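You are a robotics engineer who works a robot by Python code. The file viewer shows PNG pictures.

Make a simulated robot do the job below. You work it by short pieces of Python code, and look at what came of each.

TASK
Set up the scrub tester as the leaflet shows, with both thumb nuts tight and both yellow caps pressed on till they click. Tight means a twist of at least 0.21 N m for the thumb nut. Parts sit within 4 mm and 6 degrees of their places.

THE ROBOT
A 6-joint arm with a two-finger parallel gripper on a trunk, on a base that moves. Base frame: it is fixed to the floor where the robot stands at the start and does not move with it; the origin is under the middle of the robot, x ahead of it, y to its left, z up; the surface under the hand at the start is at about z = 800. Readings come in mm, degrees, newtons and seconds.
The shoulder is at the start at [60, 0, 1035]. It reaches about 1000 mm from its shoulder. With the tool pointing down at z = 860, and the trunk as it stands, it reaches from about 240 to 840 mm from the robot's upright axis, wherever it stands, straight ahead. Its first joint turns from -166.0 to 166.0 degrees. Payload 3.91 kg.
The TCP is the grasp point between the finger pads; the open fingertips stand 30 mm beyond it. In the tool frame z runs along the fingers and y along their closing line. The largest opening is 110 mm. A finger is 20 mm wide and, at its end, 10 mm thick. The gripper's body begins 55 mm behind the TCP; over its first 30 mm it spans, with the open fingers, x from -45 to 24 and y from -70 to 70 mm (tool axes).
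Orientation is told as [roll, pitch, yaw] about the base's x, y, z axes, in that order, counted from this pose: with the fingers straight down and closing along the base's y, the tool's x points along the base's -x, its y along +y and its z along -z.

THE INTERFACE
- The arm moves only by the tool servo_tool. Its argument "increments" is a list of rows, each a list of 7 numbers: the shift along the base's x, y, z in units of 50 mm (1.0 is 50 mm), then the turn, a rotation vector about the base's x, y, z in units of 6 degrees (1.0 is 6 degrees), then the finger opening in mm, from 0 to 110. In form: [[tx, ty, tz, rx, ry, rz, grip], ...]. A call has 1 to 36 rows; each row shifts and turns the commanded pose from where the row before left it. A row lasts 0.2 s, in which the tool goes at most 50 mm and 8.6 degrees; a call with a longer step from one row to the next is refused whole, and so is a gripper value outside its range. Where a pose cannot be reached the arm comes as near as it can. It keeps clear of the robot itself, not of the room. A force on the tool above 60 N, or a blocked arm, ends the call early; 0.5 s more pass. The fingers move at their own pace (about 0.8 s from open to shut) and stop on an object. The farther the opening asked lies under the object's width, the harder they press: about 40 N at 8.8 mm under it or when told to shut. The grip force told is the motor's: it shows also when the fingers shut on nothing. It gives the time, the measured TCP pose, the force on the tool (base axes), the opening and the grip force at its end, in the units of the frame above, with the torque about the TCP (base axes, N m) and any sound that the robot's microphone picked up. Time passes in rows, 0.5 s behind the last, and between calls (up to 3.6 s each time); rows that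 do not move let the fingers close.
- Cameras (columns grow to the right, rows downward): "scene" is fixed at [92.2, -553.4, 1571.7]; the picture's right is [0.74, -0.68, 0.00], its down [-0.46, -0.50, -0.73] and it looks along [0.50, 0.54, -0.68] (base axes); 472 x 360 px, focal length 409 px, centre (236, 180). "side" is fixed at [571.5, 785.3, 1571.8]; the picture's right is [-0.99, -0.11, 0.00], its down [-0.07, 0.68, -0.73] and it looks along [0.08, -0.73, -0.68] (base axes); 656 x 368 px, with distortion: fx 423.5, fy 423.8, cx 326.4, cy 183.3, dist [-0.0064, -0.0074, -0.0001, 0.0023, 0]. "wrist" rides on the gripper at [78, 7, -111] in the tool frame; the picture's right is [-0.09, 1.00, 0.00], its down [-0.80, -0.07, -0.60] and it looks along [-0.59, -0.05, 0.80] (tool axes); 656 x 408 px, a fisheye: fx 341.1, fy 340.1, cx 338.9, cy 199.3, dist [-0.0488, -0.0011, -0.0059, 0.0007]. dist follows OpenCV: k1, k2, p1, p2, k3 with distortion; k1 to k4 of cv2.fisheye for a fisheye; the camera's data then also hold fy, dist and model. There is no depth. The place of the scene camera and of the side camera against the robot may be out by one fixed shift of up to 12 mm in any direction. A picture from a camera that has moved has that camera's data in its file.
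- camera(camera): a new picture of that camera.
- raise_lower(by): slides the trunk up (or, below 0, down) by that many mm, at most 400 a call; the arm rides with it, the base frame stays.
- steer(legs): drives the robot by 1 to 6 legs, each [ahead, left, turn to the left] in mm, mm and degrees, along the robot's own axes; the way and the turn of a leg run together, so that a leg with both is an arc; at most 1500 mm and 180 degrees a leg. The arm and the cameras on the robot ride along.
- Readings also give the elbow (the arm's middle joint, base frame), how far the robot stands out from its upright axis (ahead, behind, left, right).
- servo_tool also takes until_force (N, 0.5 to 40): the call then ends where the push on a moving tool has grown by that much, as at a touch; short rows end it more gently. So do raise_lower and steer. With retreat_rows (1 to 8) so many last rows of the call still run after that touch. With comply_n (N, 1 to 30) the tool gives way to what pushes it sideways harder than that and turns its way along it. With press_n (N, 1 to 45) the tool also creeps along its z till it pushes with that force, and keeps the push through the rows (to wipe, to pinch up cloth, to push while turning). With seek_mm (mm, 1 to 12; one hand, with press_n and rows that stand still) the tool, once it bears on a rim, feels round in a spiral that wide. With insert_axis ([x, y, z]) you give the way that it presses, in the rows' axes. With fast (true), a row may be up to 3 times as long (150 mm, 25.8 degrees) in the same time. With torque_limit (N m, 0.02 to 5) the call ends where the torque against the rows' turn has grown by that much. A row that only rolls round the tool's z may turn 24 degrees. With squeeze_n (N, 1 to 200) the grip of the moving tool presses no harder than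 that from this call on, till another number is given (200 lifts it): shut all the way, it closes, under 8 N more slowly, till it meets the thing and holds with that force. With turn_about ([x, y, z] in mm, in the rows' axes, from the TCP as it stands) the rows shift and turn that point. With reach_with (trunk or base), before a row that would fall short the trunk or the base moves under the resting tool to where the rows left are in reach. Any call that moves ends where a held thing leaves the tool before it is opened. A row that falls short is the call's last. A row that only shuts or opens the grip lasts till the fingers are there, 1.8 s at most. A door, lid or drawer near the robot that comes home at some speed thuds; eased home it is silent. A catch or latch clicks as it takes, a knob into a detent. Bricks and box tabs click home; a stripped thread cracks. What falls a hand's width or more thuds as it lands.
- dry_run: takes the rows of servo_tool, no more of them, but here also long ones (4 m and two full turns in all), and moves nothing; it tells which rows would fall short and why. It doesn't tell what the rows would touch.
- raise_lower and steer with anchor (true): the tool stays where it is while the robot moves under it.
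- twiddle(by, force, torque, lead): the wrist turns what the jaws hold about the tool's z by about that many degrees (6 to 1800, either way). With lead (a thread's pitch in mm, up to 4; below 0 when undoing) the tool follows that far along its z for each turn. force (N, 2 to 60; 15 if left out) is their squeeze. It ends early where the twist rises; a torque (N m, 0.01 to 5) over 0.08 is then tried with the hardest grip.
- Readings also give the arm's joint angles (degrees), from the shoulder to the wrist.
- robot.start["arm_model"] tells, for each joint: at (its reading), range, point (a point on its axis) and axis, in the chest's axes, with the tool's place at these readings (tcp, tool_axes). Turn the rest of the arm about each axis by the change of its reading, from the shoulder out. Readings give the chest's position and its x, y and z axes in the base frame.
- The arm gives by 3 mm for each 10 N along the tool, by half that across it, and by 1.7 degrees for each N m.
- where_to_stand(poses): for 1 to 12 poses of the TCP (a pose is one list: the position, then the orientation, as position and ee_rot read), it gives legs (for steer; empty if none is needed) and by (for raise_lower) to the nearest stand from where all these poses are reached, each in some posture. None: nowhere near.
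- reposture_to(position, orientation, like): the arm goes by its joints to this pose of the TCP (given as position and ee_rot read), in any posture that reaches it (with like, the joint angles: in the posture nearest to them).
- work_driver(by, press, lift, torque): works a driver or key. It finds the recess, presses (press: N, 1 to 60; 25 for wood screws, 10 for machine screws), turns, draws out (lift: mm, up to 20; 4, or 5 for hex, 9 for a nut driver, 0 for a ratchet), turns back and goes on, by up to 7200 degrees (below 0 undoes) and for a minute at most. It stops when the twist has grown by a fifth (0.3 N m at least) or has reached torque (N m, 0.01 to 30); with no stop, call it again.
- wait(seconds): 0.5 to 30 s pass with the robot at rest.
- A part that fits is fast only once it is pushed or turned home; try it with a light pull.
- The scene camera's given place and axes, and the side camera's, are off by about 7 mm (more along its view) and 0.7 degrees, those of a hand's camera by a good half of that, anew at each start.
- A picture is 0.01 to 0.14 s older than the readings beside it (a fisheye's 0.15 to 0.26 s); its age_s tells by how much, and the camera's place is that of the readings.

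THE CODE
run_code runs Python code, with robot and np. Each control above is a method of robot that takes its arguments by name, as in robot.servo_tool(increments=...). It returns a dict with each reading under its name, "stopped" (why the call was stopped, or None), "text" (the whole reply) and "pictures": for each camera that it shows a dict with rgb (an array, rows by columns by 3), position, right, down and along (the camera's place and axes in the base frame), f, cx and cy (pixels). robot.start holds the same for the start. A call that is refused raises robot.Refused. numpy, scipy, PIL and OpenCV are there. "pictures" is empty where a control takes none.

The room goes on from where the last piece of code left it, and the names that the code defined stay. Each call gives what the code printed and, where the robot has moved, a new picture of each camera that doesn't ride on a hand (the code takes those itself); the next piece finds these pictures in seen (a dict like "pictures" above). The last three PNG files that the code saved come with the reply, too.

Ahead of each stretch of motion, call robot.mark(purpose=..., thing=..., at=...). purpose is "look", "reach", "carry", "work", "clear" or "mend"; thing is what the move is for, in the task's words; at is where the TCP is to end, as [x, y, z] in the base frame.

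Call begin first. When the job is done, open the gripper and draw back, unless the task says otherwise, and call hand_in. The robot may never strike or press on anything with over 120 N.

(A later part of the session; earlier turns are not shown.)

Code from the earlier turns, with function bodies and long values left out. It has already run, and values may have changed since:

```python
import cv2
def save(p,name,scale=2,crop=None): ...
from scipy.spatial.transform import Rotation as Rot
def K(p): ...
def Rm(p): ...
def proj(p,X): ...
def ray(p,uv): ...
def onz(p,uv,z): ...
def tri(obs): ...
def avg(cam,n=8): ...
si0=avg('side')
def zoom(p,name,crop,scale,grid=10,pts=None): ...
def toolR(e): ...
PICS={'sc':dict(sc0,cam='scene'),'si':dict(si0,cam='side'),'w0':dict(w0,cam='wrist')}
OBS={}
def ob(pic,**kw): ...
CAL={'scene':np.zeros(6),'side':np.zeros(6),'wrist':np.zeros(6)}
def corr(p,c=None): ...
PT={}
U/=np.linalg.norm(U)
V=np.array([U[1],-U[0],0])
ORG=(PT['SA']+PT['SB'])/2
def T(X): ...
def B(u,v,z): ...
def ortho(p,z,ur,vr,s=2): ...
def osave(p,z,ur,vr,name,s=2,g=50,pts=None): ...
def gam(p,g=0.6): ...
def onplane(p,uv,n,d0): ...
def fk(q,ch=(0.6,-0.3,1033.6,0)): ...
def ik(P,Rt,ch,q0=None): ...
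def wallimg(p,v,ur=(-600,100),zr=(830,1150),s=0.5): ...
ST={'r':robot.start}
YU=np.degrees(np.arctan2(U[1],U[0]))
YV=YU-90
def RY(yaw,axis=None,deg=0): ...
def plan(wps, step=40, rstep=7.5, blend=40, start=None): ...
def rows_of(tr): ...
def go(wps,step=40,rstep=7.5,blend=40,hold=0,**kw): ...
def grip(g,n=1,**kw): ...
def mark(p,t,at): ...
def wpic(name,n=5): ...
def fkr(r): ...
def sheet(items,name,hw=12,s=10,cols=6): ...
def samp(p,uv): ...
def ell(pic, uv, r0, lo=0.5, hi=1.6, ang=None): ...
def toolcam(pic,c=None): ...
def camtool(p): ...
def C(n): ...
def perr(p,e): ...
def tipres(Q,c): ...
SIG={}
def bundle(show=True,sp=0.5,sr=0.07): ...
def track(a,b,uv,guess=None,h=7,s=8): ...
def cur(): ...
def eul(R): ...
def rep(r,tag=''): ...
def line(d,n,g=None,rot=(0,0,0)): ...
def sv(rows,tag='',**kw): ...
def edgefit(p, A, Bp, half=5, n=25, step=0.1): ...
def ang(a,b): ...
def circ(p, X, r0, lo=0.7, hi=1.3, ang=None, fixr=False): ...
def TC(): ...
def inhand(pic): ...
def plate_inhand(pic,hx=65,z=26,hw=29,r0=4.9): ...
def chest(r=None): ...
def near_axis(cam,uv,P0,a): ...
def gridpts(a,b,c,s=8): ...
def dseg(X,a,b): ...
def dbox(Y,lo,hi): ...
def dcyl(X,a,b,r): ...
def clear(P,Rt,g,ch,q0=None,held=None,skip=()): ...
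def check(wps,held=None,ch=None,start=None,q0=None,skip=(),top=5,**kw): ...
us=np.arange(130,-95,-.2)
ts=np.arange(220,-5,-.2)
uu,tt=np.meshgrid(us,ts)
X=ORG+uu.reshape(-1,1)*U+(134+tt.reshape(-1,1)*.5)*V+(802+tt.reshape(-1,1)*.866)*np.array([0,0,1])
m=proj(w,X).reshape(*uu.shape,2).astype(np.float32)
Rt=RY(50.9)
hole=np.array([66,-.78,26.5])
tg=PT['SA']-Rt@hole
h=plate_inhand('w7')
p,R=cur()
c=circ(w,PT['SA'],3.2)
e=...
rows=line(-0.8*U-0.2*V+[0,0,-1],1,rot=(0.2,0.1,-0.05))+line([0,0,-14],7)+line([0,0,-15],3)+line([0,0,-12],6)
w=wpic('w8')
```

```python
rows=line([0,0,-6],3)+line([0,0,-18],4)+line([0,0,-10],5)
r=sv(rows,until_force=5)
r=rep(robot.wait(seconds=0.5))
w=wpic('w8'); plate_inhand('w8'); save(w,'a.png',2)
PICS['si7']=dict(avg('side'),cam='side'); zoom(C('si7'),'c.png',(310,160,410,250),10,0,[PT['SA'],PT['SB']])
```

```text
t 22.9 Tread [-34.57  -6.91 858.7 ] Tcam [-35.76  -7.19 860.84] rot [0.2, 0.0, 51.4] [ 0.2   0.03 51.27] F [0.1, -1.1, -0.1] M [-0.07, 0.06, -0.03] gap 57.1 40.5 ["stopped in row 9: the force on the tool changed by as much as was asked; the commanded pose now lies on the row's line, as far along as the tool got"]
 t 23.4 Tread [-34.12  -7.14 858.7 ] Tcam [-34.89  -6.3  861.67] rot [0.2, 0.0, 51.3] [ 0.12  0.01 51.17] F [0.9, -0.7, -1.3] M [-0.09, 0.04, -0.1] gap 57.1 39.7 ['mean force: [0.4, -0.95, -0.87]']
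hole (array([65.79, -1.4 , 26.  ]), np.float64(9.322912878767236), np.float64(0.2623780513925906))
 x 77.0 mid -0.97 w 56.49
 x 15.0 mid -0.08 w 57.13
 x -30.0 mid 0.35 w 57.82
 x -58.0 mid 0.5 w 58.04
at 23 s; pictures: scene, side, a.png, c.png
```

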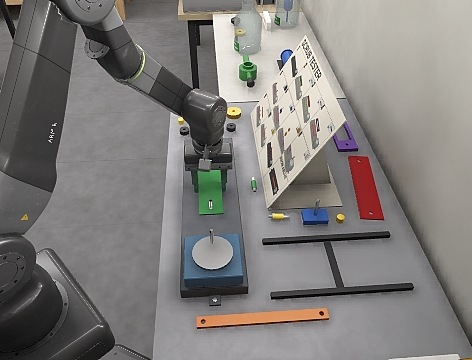

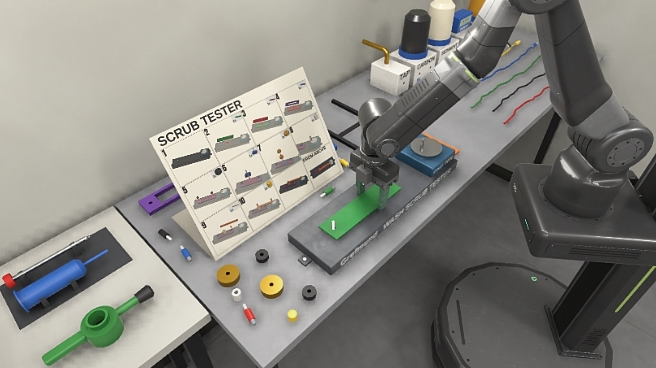

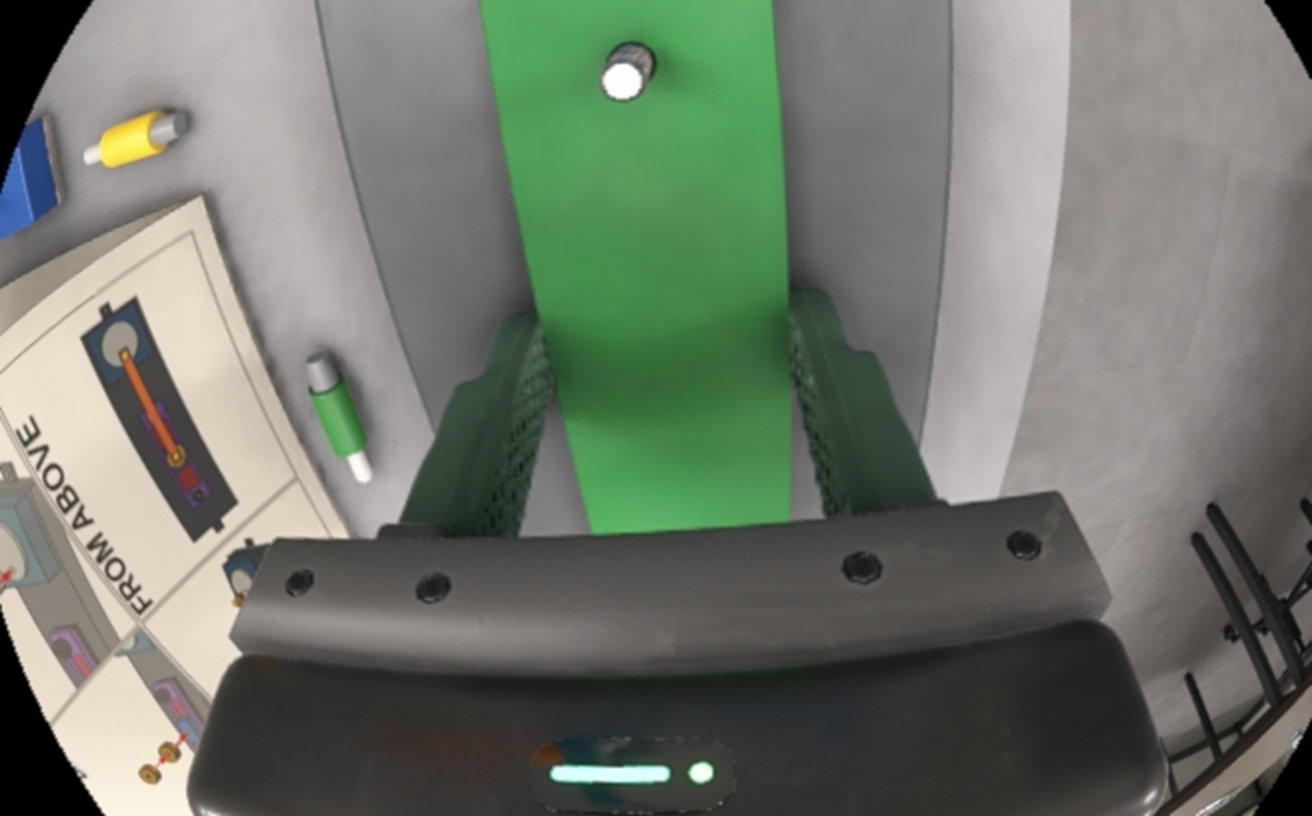

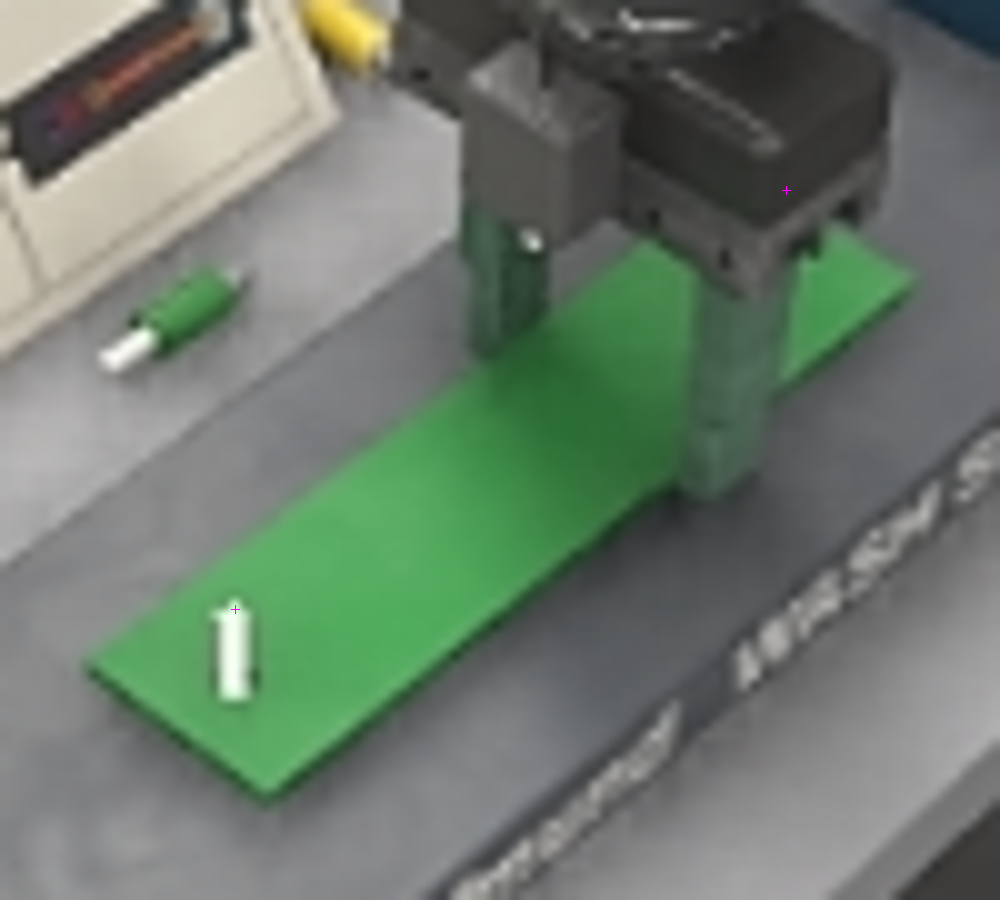

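```python
import time
t0=time.time()
def chs(su,sv_,hd,z=1124): 
    S=B(su,sv_,z); return (S[0]-59.3*np.cos(np.radians(hd)),S[1]-59.3*np.sin(np.radians(hd)),z,hd)
tg={'red':(B(-57,396,830),RY(43.5)),'pur':(B(206,398,832),RY(YU)),'put':(B(-35,-7,863),RY(YU))}
sk=('crank','motor','studA','studB','sledpin','prop','wall')
for sv_ in (-140,-170,-200,-240):
    for su in (-150,-50,50,120,190,260):
        s=f'{su:5d}{sv_:5d} '
        for n,(P,Rt) in tg.items():
            q,e,o=clear(P,Rt,72,chs(su,sv_,YV),[0,50,0,80,0,50,-90],skip=sk); k=min(o,key=o.get); s+=f"| {n} e{e:.0f} {k[1]} {o[k]:.0f} fore {o[('leaf','fore')]:.0f} q{q[[0,1,3,5,6]].round().astype(int)} "
        print(s)
print(time.time()-t0)
```

```text
-150 -140 | red e0 fore 19 fore 19 q[-17  65  79  36 -65] | pur e0 fore -6 fore -6 q[-39  72  57  51 -51] | put e9 fing 95 fore 169 q[ -41   52  129    0 -139] 
  -50 -140 | red e0 fore 29 fore 29 q[ -6  64  81  35 -76] | pur e0 fore 5 fore 5 q[-32  68  68  44 -58] | put e30 fing 90 fore 140 q[  -7   51  133    0 -172] 
   50 -140 | red e0 fore 36 fore 36 q[  4  65  79  37 -86] | pur e0 fore 15 fore 15 q[-23  65  76  39 -67] | put e22 fing 92 fore 145 q[  20   51  132   -1 -172] 
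  120 -140 | red e0 fore 40 fore 40 q[ 12  66  75  39 -94] | pur e0 fore 22 fore 22 q[-16  64  79  37 -74] | put e0 fing 96 fore 187 q[  31   56  138  -14 -121] 
  190 -140 | red e0 fore 40 fore 40 q[  18   68   69   43 -100] | pur e0 fore 29 fore 29 q[ -9  64  80  36 -81] | put e0 fing 96 fore 174 q[  45   52  128    0 -137] 
  260 -140 | red e0 fore 38 fore 38 q[  25   70   62   47 -106] | pur e0 fore 35 fore 35 q[ -1  64  80  36 -89] | put e0 fing 96 fore 170 q[  54   51  119   10 -144] 
 -150 -170 | red e0 fore 14 fore 14 q[-16  67  73  40 -66] | pur e0 fore -11 fore -11 q[-38  75  50  55 -52] | put e0 fing 96 fore 191 q[ -42   52  128    0 -116] 
  -50 -170 | red e0 fore 23 fore 23 q[ -6  66  75  39 -76] | pur e0 fore 0 fore 0 q[-30  70  62  48 -60] | put e14 fing 93 fore 150 q[  -6   52  130    0 -172] 
   50 -170 | red e0 fore 30 fore 30 q[  4  67  73  41 -86] | pur e0 fore 11 fore 11 q[-22  67  70  43 -68] | put e9 fing 94 fore 154 q[  18   52  130    0 -172] 
  120 -170 | red e0 fore 32 fore 32 q[ 11  68  69  43 -93] | pur e0 fore 17 fore 17 q[-15  66  73  41 -75] | put e0 fing 96 fore 190 q[  27   54  134   -9 -117] 
  190 -170 | red e0 fore 32 fore 32 q[ 18  70  63  47 -99] | pur e0 fore 23 fore 23 q[ -8  66  74  40 -82] | put e0 fing 96 fore 179 q[  41   52  126    2 -130] 
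  260 -170 | red e0 fore 29 fore 29 q[  24   73   56   51 -105] | pur e0 fore 29 fore 29 q[ -1  66  74  40 -89] | put e0 fing 96 fore 173 q[  50   52  117   12 -140] 
 -150 -200 | red e0 fore 9 fore 9 q[-15  69  67  45 -67] | pur e0 fore -16 fore -16 q[-36  78  43  59 -54] | put e0 fing 96 fore 222 q[-44  52 128   0 -84] 
  -50 -200 | red e0 fore 17 fore 17 q[ -6  68  68  44 -76] | pur e0 fore -5 fore -5 q[-29  73  56  52 -61] | put e0 fing 96 fore 161 q[  -6   52  128    0 -167] 
   50 -200 | red e0 fore 22 fore 22 q[  4  69  66  45 -86] | pur e0 fore 5 fore 5 q[-21  70  63  47 -69] | put e0 fing 96 fore 165 q[  13   52  128    0 -155] 
  120 -200 | red e0 fore 24 fore 24 q[ 11  70  62  47 -92] | pur e0 fore 12 fore 12 q[-14  69  67  45 -76] | put e0 fing 96 fore 179 q[  24   52  128    0 -131] 
  190 -200 | red e0 fore 23 fore 23 q[ 17  73  57  51 -99] | pur e0 fore 17 fore 17 q[ -8  68  68  44 -82] | put e0 fing 96 fore 182 q[  37   52  123    5 -126] 
  260 -200 | red e0 fore 19 fore 19 q[  22   76   49   55 -104] | pur e0 fore 22 fore 22 q[ -1  68  67  44 -89] | put e0 fing 96 fore 175 q[  46   52  114   14 -136] 
 -150 -240 | red e0 fore 1 fore 1 q[-14  72  57  50 -68] | pur e0 fore -26 fore -26 q[-34  83  32  66 -56] | put e0 fing 96 fore 247 q[-41  52 128   0 -57] 
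  -50 -240 | red e0 fore 7 fore 7 q[ -5  72  59  49 -77] | pur e0 fore -13 fore -13 q[-27  77  46  58 -63] | put e0 fing 96 fore 204 q[ -18   52  128    0 -102] 
   50 -240 | red e0 fore 11 fore 11 q[  4  72  57  51 -86] | pur e0 fore -3 fore -3 q[-19  73  54  53 -71] | put e0 fing 96 fore 195 q[   5   52  128    0 -112] 
  120 -240 | red e0 fore 12 fore 12 q[ 10  74  53  53 -92] | pur e0 fore 3 fore 3 q[-13  72  57  51 -77] | put e0 fing 96 fore 196 q[  20   52  126    2 -110] 
  190 -240 | red e0 fore 9 fore 9 q[ 16  76  47  57 -98] | pur e0 fore 8 fore 8 q[ -7  72  59  50 -83] | put e0 fing 96 fore 185 q[  32   52  119   10 -122] 
  260 -240 | red e0 fore 3 fore 3 q[  21   80   38   62 -103] | pur e0 fore 12 fore 12 q[ -1  72  58  50 -89] | put e0 fing 96 fore 178 q[  42   52  110   17 -132] 
0.940640926361084
at 23 s; pictures: none, as the robot has not moved
```

```python
si=C('si'); print('side cam',T(si['position']))
for uv in [(560,100),(569,100),(534,160),(541,160)]:
    print(uv,[T(onplane(si,uv,V,ORG@V+v)).round() for v in (-115,-95,-75)])
for uv in [(510,27),(590,49)]: print('far end',T(onz(si,uv,800)))
zoom(gam(si0),'a.png',(130,290,330,368),7,10)
zoom(gam(PICS['w6'],.5),'b.png',(480,0,656,408),3,20)
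zoom(gam(PICS['w0'],.5),'c.png',(520,100,656,330),5,10)
for uv in [(583,190),(648,262),(560,212),(625,260)]:
    print(uv,[T(onz(C('w0'),uv,z)).round() for z in (0,150,400,700)])
print(T(onz(C('w6'),(551,2),250)))
```

```text
side cam [ 565.52 -448.45 1568.8 ]
(560, 100) [array([-986., -115.,  742.]), array([-1079.,   -95.,   692.]), array([-1172.,   -75.,   643.])]
(569, 100) [array([-1128.,  -115.,   679.]), array([-1230.,   -95.,   626.]), array([-1332.,   -75.,   573.])]
(534, 160) [array([-980., -115.,  462.]), array([-1073.,   -95.,   395.]), array([-1166.,   -75.,   329.])]
(541, 160) [array([-1102.,  -115.,   389.]), array([-1203.,   -95.,   319.]), array([-1303.,   -75.,   248.])]
far end [-1326.82   270.19   800.  ]
far end [-1350.07   -65.99   800.  ]
(583, 190) [array([1455.,  -77.,    0.]), array([1262.,  -71.,  150.]), array([940., -62., 400.]), array([554., -51., 700.])]
(648, 262) [array([3171., -242.,    0.]), array([2777., -217.,  150.]), array([2120., -176.,  400.]), array([1332., -126.,  700.])]
(560, 212) [array([1441.,  122.,    0.]), array([1249.,  104.,  150.]), array([930.,  74., 400.]), array([547.,  39., 700.])]
(625, 260) [array([2668.,  -39.,    0.]), array([2332.,  -38.,  150.]), array([1774.,  -36.,  400.]), array([1104.,  -34.,  700.])]
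[-149.11 -517.55  250.  ]
at 23 s; pictures: a.png, b.png, c.png
```

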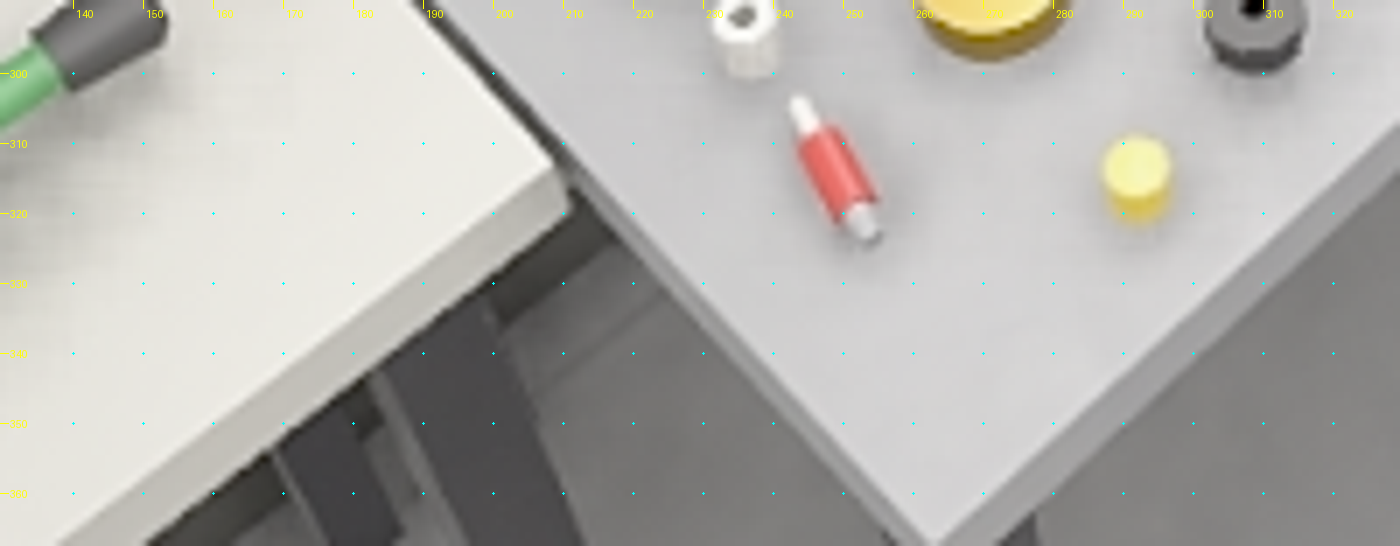

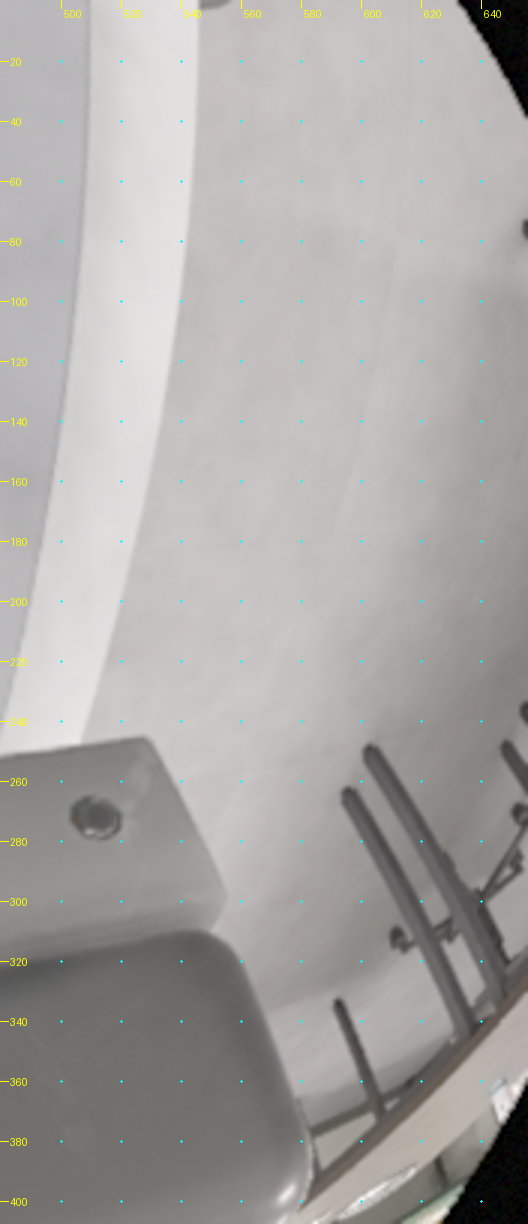

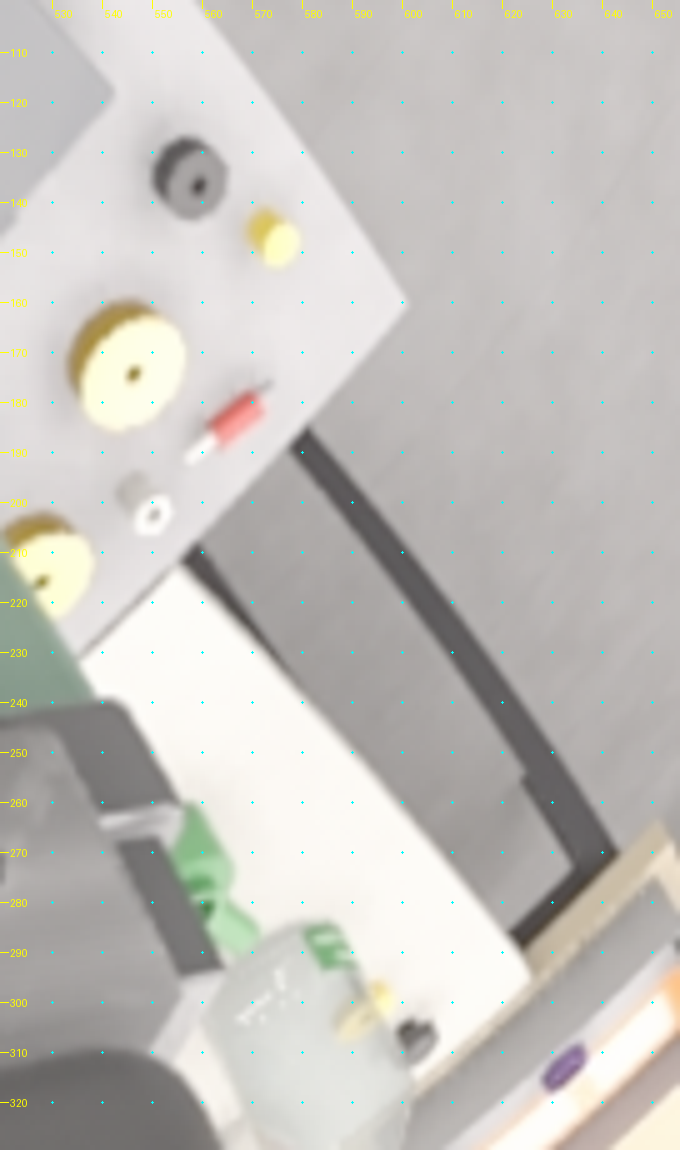

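```python
print([T(onplane(si,(277.3,364),V,ORG@V+v)).round() for v in (-95,-80,-65)])
OBS[('w8','SA')]=proj(C('w8'),circ(C('w8'),PT['SA'],3.2)[0])[0]; OBS[('w8','LC')]=np.array([100.8,96.3])
mark('clear','green plate',B(-45,0,1060))
r=grip(72)
p,R=cur(); r=go([(p+[0,0,50],),(B(-45,0,1060),RY(YU+15))],hold=3)
w=wpic('w9'); save(w,'a.png',2)
mark('reach','red plate',B(-57,396,830))
r=rep(robot.raise_lower(by=88)); print(r['trunk travel left (down, up)'],r['chest position'])
def leg(u,v,hd):
    x,y,h=ST['r']['robot x, y, heading']; c=chest(); x,y,h=c[0],c[1],c[3]
    d=B(u,v,0)[:2]-[x,y]; th=np.radians(hd-h); a=-(np.radians(h)+th/2); k=1/np.sinc(th/2/np.pi)
    return [float(k*(d[0]*np.cos(a)-d[1]*np.sin(a))),float(k*(d[0]*np.sin(a)+d[1]*np.cos(a))),float(hd-h)]
L=leg(45,-350,YV); print(L)
r=rep(robot.steer(legs=[L])); print(r['text']); print(T(r['chest position']),chest()[3])
```

```text
[array([357., -95., 683.]), array([348., -80., 646.]), array([339., -65., 608.])]
grip t 24.2 Tread [-34.6   -7.27 860.1 ] Tcam [-35.    -6.85 862.1 ] rot [0.2, 0.0, 51.3] [ 0.15  0.06 51.17] F [-0.1, -0.9, 1.0] M [0.01, 0.02, -0.03] gap 72.0 0.0 ['mean force: [0.51, -0.26, -0.22]']
 t 26.3 Tread [ -43.55    0.59 1059.6 ] Tcam [ -42.92    1.32 1061.18] rot [0.0, -0.3, 66.4] [-0.03 -0.2  66.4 ] F [0.3, -0.1, 0.0] M [-0.02, 0.01, -0.01] gap 72.0 0.0 ['mean force: [-0.14, -0.04, 0.43]']
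 t 27.9 Tread [ -42.98    0.52 1146.4 ] Tcam [ -42.58    1.38 1147.84] rot [0.0, -0.3, 66.4] [ 0.08 -0.33 66.43] F [0.7, -0.3, 0.7] M [0.01, -0.02, 0.01] gap 72.0 0.0 []
[-538.0, 2.0] [1.2, 1.0, 1122.1]
[209.06643582770516, 408.035611602124, -38.40317147524906]
 t 30.8 Tread [  63.54  195.42 1146.4 ] Tcam [  63.91  195.38 1148.13] rot [0.0, -0.3, 27.6] [ 0.04 -0.1  27.71] F [-0.3, 0.2, 0.2] M [-0.02, 0.0, -0.02] gap 72.0 0.2 []
time_s: 30.8
position: [765.6, -12.6, 1146.4]
ee_rot: [0.0, -0.3, 27.6]
contact_force: [-0.3, 0.2, 0.2]
ft_torque: [-0.02, 0.0, -0.02]
finger_gap: 72.0
finger_force: 0.2
joint angles: [-10.5, 28.3, 0.0, 81.9, 0.2, 69.6, -56.0]
elbow: [514.7, 197.9, 1523.8]
trunk travel left (down, up): [-537.0, 3.0]
robot x, y, heading: [325.1, 307.9, -38.6]
stands out: [607.0, 280.0, 280.0, 280.0]
chest position: [325.4, 308.8, 1122.5]
chest axes: [[0.7803, -0.6254, -0.0008], [0.6254, 0.7803, 0.0001], [0.0006, -0.0005, 1.0]]
[  41.96 -349.2  1122.5 ] -38.71170740142315
at 31 s; pictures: scene, side, a.png
```

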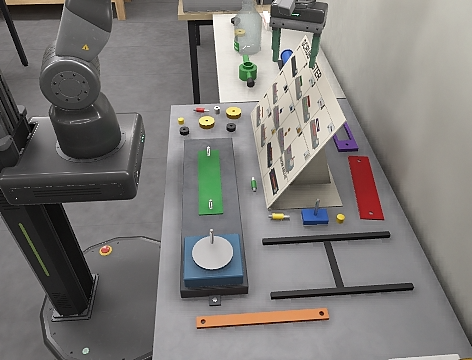

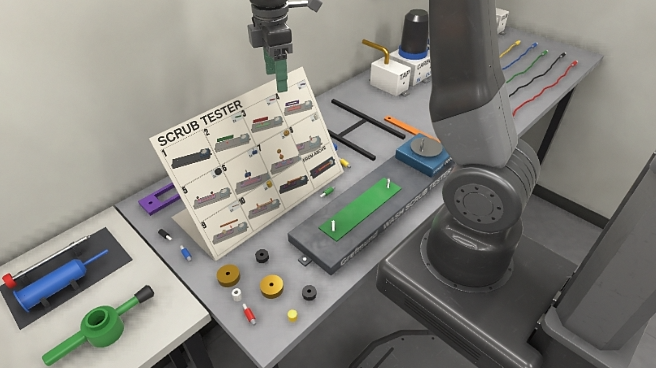

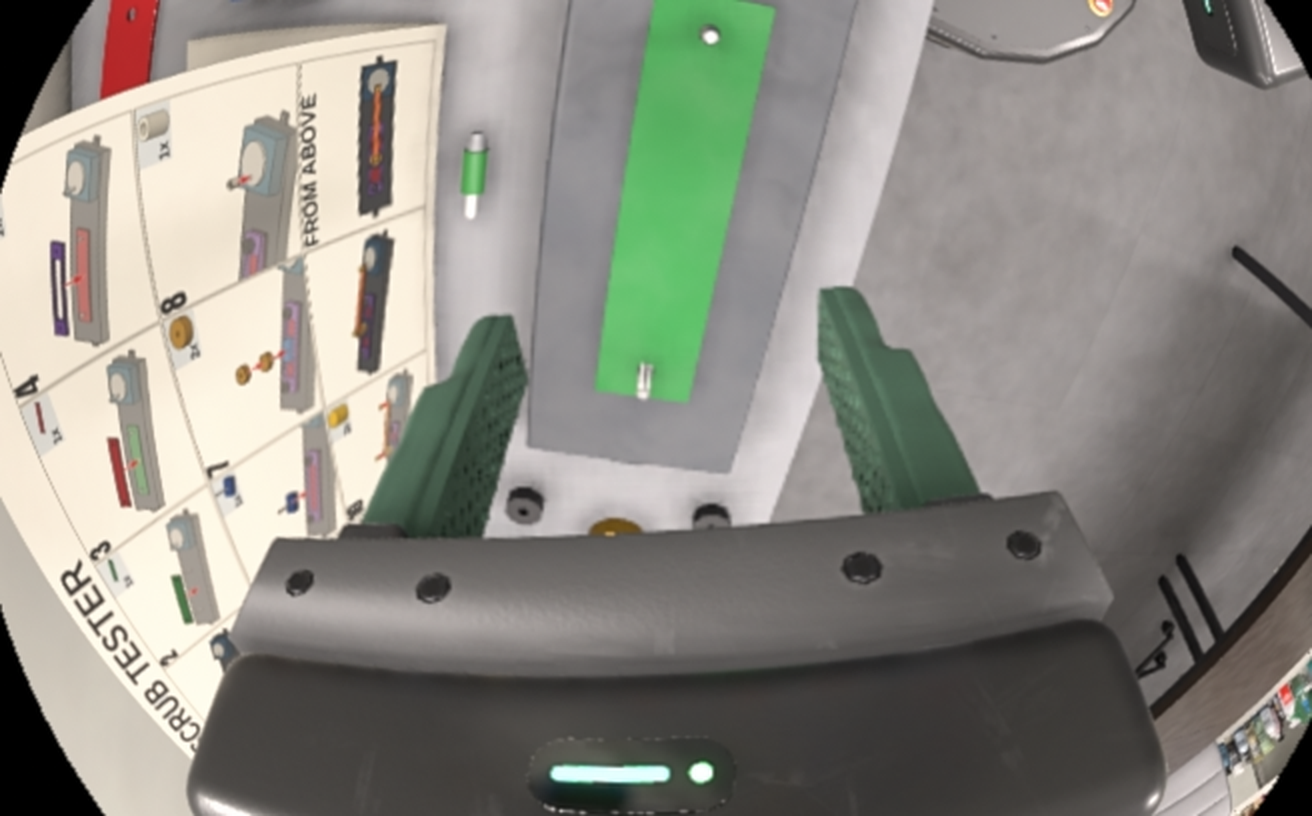

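```python
r=rep(robot.wait(seconds=0.5))
w=wpic('w10'); save(w,'a.png',2)
PICS['sc4']=dict(avg('scene'),cam='scene'); s4=C('sc4')
c=chest(); Rc=Rot.from_euler('z',c[3],degrees=True).as_matrix()
pts=np.array([[x,y,z] for x in (175,0,-100) for y in (-135,135) for z in (-180,-250)])@Rc.T+c[:3]
zoom(gam(s4),'b.png',(0,80,260,360),4,20,pts)
sheet([(pic,k,proj(C(pic),PT[k])[0]) for pic,ks in [('w9',('SA','SB','N2','N1','LC','R1')),('w10',('SA','SB','N2','N1','W1','W2','capB','SPC','R1')),('w8',('SA','LC'))] for k in ks],'c.png',hw=12,s=10)
```

```text
t 31.3 Tread [  65.27  196.47 1146.1 ] Tcam [  63.14  195.62 1149.21] rot [0.0, -0.2, 27.6] [ 0.04 -0.23 27.73] F [0.2, -0.2, -0.3] M [0.0, 0.05, 0.03] gap 72.0 0.1 ['mean force: [0.23, -0.27, -0.1]']
at 31 s; pictures: scene, side, a.png, b.png, c.png
```

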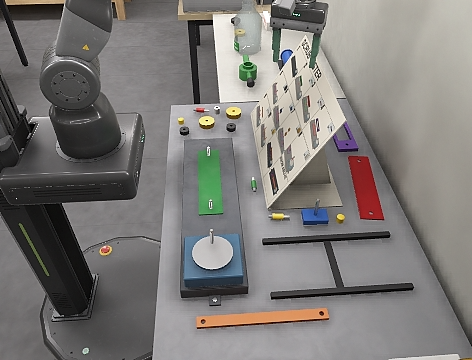

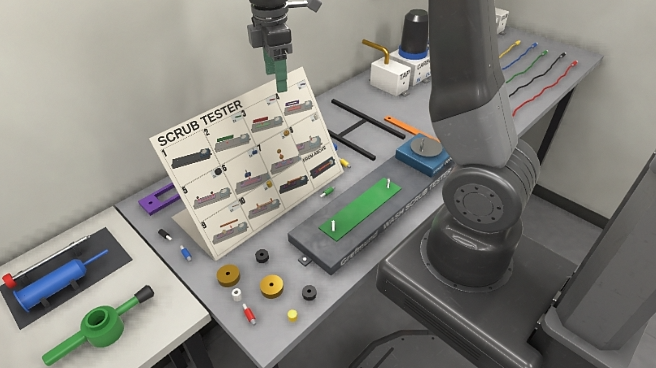

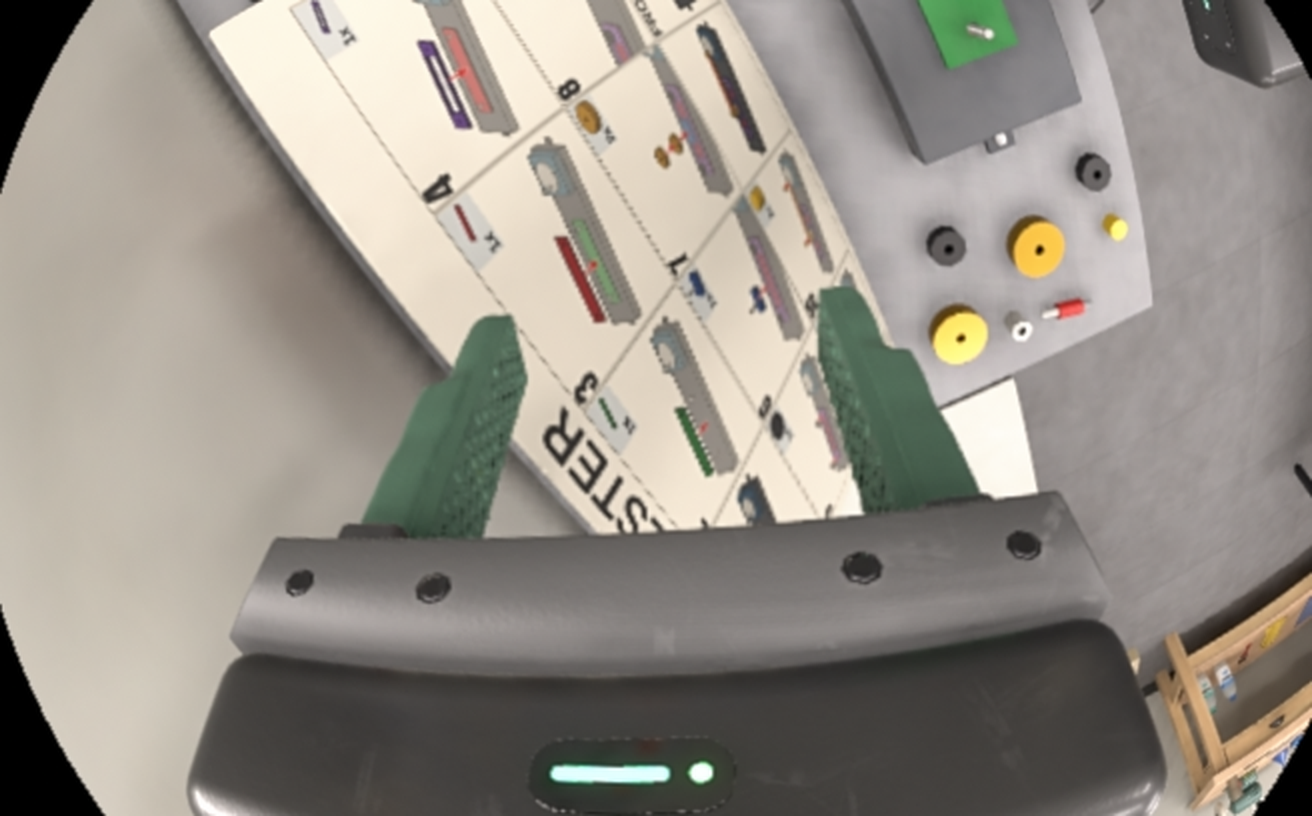

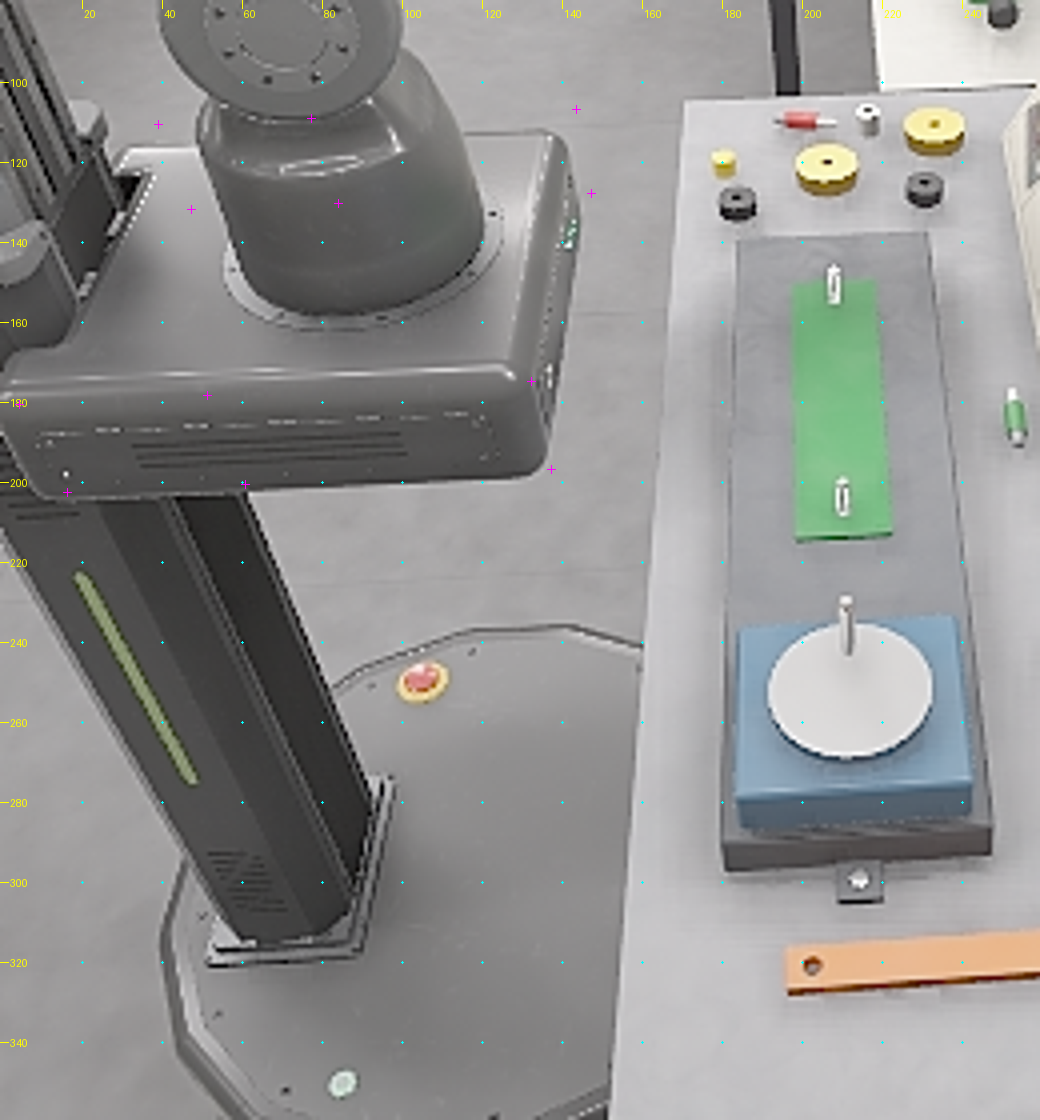

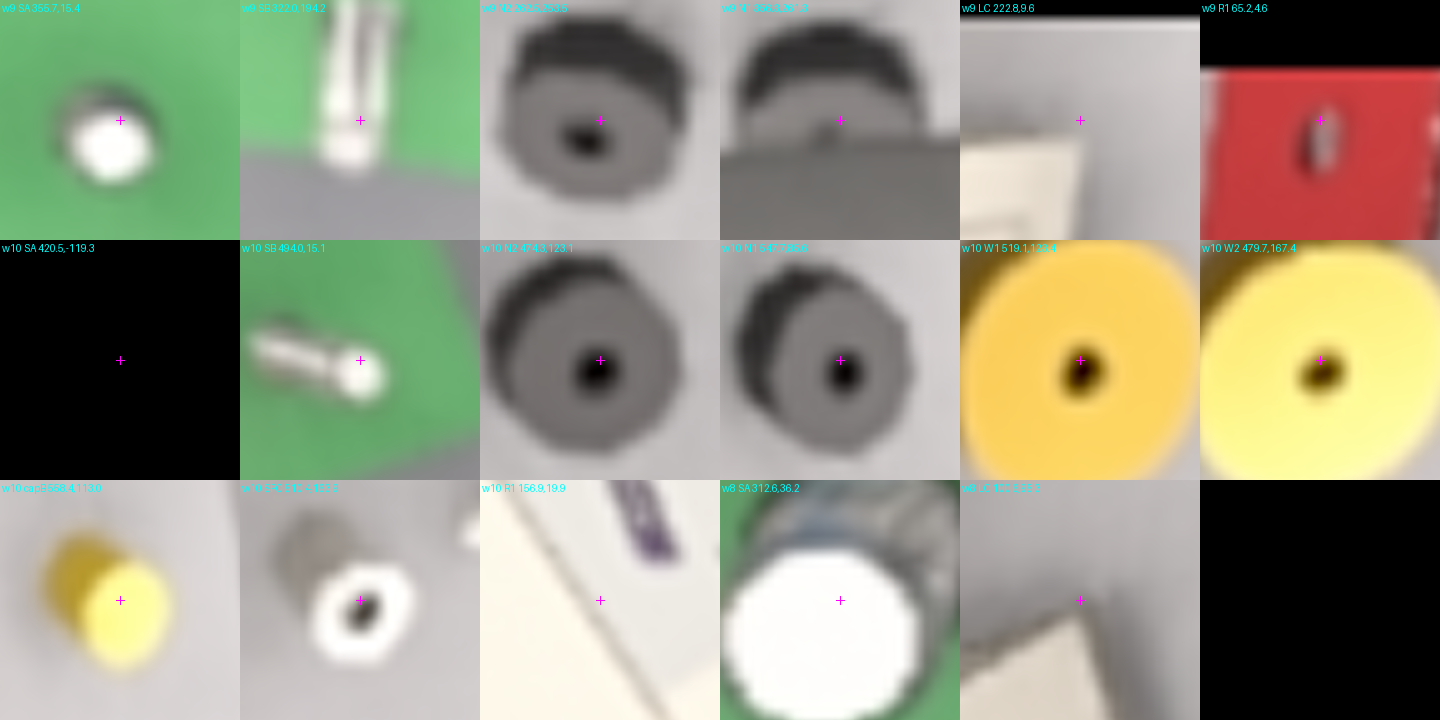

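```python
def addell(pic,k,off,r0,lo=.5,hi=1.6):
    c,ax=ell(pic,proj(C(pic),PT[k])[0]+off,r0,lo,hi); OBS[(pic,k)]=c; return (pic,k,c)
its=[addell('w9','SA',(-1,2.5),3.8,.7,1.3),addell('w9','N2',(-1.5,2),2.2)]
OBS[('w9','SB')]=np.array([321.0,196.8]); OBS[('w9','LC')]=np.array([223.1,11.4]); OBS[('w9','R1')]=np.array([65,6.8]); OBS[('w8','LC')]=np.array([101.2,97.7])
its+=[addell('w10',k,(0,1.2),r0,.6,1.4) for k,r0 in [('SB',2.7),('N2',2.4),('N1',2.2),('W1',2.3),('W2',2.2),('SPC',1.9)]]
OBS[('w10','capB')]=np.array([559,114.6])
bundle(['SA','SB','N1','N2','W1','W2','SPC','capB','R1','G1','G2','CP'],sp=.8,sr=.15); print(TC()['position'])
L=leg(50,-195,YV); print(L)
r=rep(robot.steer(legs=[L])); print(T(r['chest position']),chest()[3])
if not r['stopped']:
    wps=[(B(-50,396,1135),RY(43.5),72),(B(-52,396,1060),)]
    check(wps+[(B(-57,396,830),)],top=8)
```

```text
CP [-235.32   -6.66  910.46] sc:[-0.  0.] si:[-0. -0.]
G1 [-262.33  121.86  803.79] sc:[ 0.1 -0.1] si:[0.2 0.2] w0:[0.1 0.2] w1:[-0.2  0.1] w2:[ 0.  -0.1] w2b:[ 0.  -0.1]
G2 [-261.99  321.8   806.78] sc:[ 0.1 -0.1] si:[0. 0.] w0:[ 0.1 -0.2] w1:[-0.1  0.1] w2:[ 0. -0.]
N1 [244.23 -76.95 816.62] sc:[ 0.1 -0.2] si:[0.1 0. ] w0:[ 0.1 -0.1] w10:[-0.1  0. ]
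N2 [252.34  66.43 816.29] sc:[ 0. -0.] si:[ 0.1 -0. ] w0:[-0.5  0.1] w9:[ 0.4 -0. ] w10:[0.1 0.2]
R1 [-120.27  388.15  802.27] sc:[-0.1  0.1] w0:[0.1 0.4] w6:[0.2 0. ] w9:[-0.1 -0.3]
SA [-101.27   -6.54  858.32] sc:[-0.2  0.2] si:[-0.1 -0.3] w0:[ 0.3 -0.1] w6:[-0.1  0. ] w8:[ 0. -0.] w9:[-0.1 -0.1]
SB [ 97.5   -5.64 859.26] sc:[0.  0.4] si:[0. 0.] w0:[0.  0.2] w1:[-0.1  0.1] w9:[-0.  0.] w10:[ 0.2 -0.1]
SPC [351.53  26.77 818.77] sc:[-0.1  0.1] si:[0.2 0.1] w0:[0.  0.3] w10:[-0.1  0. ]
W1 [287.46  -7.88 814.68] sc:[-0.   0.1] si:[-0.1 -0. ] w0:[ 0. -0.] w10:[-0. -0.]
W2 [334.66  80.3  814.52] sc:[ 0.1 -0.1] si:[-0. -0.] w0:[ 0.1 -0.1] w10:[-0. -0.]
capB [302.05 -88.85 813.51] sc:[-0.1 -0.4] si:[-0.1  0. ] w0:[-0.1 -0.1] w10:[-0.1 -0.1]
{'scene': array([-2.53,  8.15, 13.36,  0.45, -0.26, -0.1 ]), 'side': array([-2.15, -2.17,  4.93, -0.07,  0.09, -0.18]), 'wrist': array([ 2.35, -4.77, -2.01, -0.4 , -0.1 , -0.2 ])} 23.576992828657307
{'w3c': array([ 0.45,  0.14, -0.41, -0.02,  0.02,  0.08]), 'w5': array([ 0.26,  0.7 ,  0.06,  0.08, -0.04,  0.06]), 'w6': array([ 0.82,  0.05, -0.39,  0.07, -0.03, -0.  ]), 'w8': array([-0.57, -0.07,  0.03, -0.02,  0.03, -0.02]), 'w9': array([-0.24, -0.51, -0.06, -0.13,  0.09,  0.04]), 'w10': array([-0.02, -0.06, -0.06, -0.08, -0.01, -0.03])}
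[  82.8     9.68 -109.57]
[154.00510705938487, 8.182108495523849, 0.30048192889292125]
 t 33.0 Tread [  74.71  347.47 1147.3 ] Tcam [  75.68  347.34 1146.88] rot [0.1, -0.3, 28.0] [ 0.06 -0.14 27.99] F [-0.1, 0.5, 0.4] M [0.0, 0.01, -0.03] gap 72.0 0.0 []
[  51.9  -197.57 1121.3 ] -38.42625967327175
n 25 ikerr 0.0 q end [  5.  64.   0.  79.   0.  37. -87.] qmin [-10.  29.   0.  73.   0.  37. -87.] qmax [  5.  64.   0.  82.   0.  71. -56.]
   [(('studB', 'plat'), (16, 24)), (('studA', 'plat'), (22, 24)), (('wall', 'body'), (24, 10)), (('leaf', 'fore'), (36, 24)), (('wall', 'fing'), (39, 10)), (('prop', 'body'), (41, 24)), (('wall', 'j5'), (44, 23)), (('leaf', 'body'), (45, 14))]
at 33 s; pictures: scene, side
```

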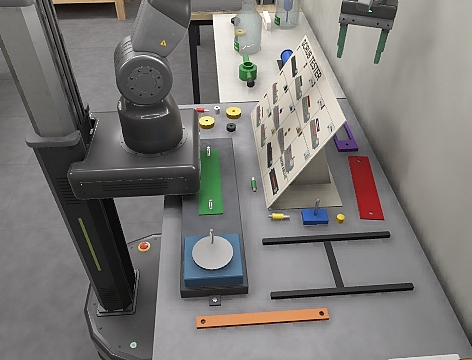

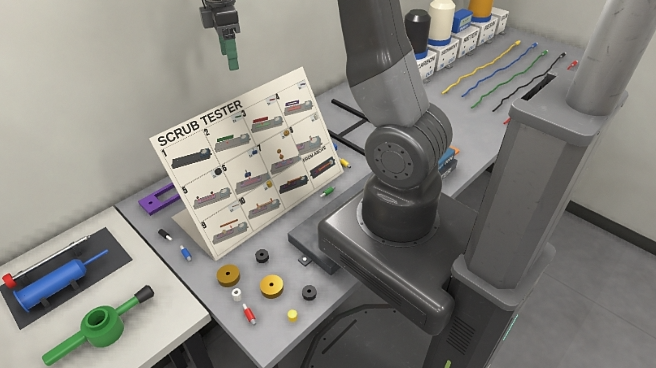

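```python
wps=[(B(-45,394,1100),RY(43.5),72),(B(-54,396,930),)]
check(wps,top=4)
r=go(wps,step=32,hold=3)
w=wpic('w11'); save(w,'a.png',2)
for k in ('R1',): h1=circ(w,PT[k],4.8,.5,1.5); print(T(h1[0]),h1[1:])
osave(w,803,(-160,200),(300,500),'b.png',4,20)
print(r['trunk travel left (down, up)'])
```

```text
n 18 ikerr 0.0 q end [  4.  53.   0.  80.   0.  46. -86.] qmin [-10.  29.   0.  76.   0.  46. -86.] qmax [  4.  53.   0.  82.   0.  70. -56.]
   [(('studB', 'plat'), (16, 17)), (('studA', 'plat'), (22, 17)), (('wall', 'body'), (24, 16)), (('wall', 'fing'), (39, 15))]
 t 36.1 Tread [-57.17 394.08 930.1 ] Tcam [-55.4  394.26 931.4 ] rot [-0.2, -0.4, 43.5] [-0.02 -0.29 43.53] F [-0.5, 1.0, 0.4] M [0.03, 0.02, 0.0] gap 72.0 0.0 ['mean force: [0.16, 0.05, -0.07]']
[-119.06  388.65  802.27] (np.float64(9.223537030320463), np.float64(0.07333962826333718))
[-537.0, 3.0]
at 36 s; pictures: scene, side, a.png, b.png
```

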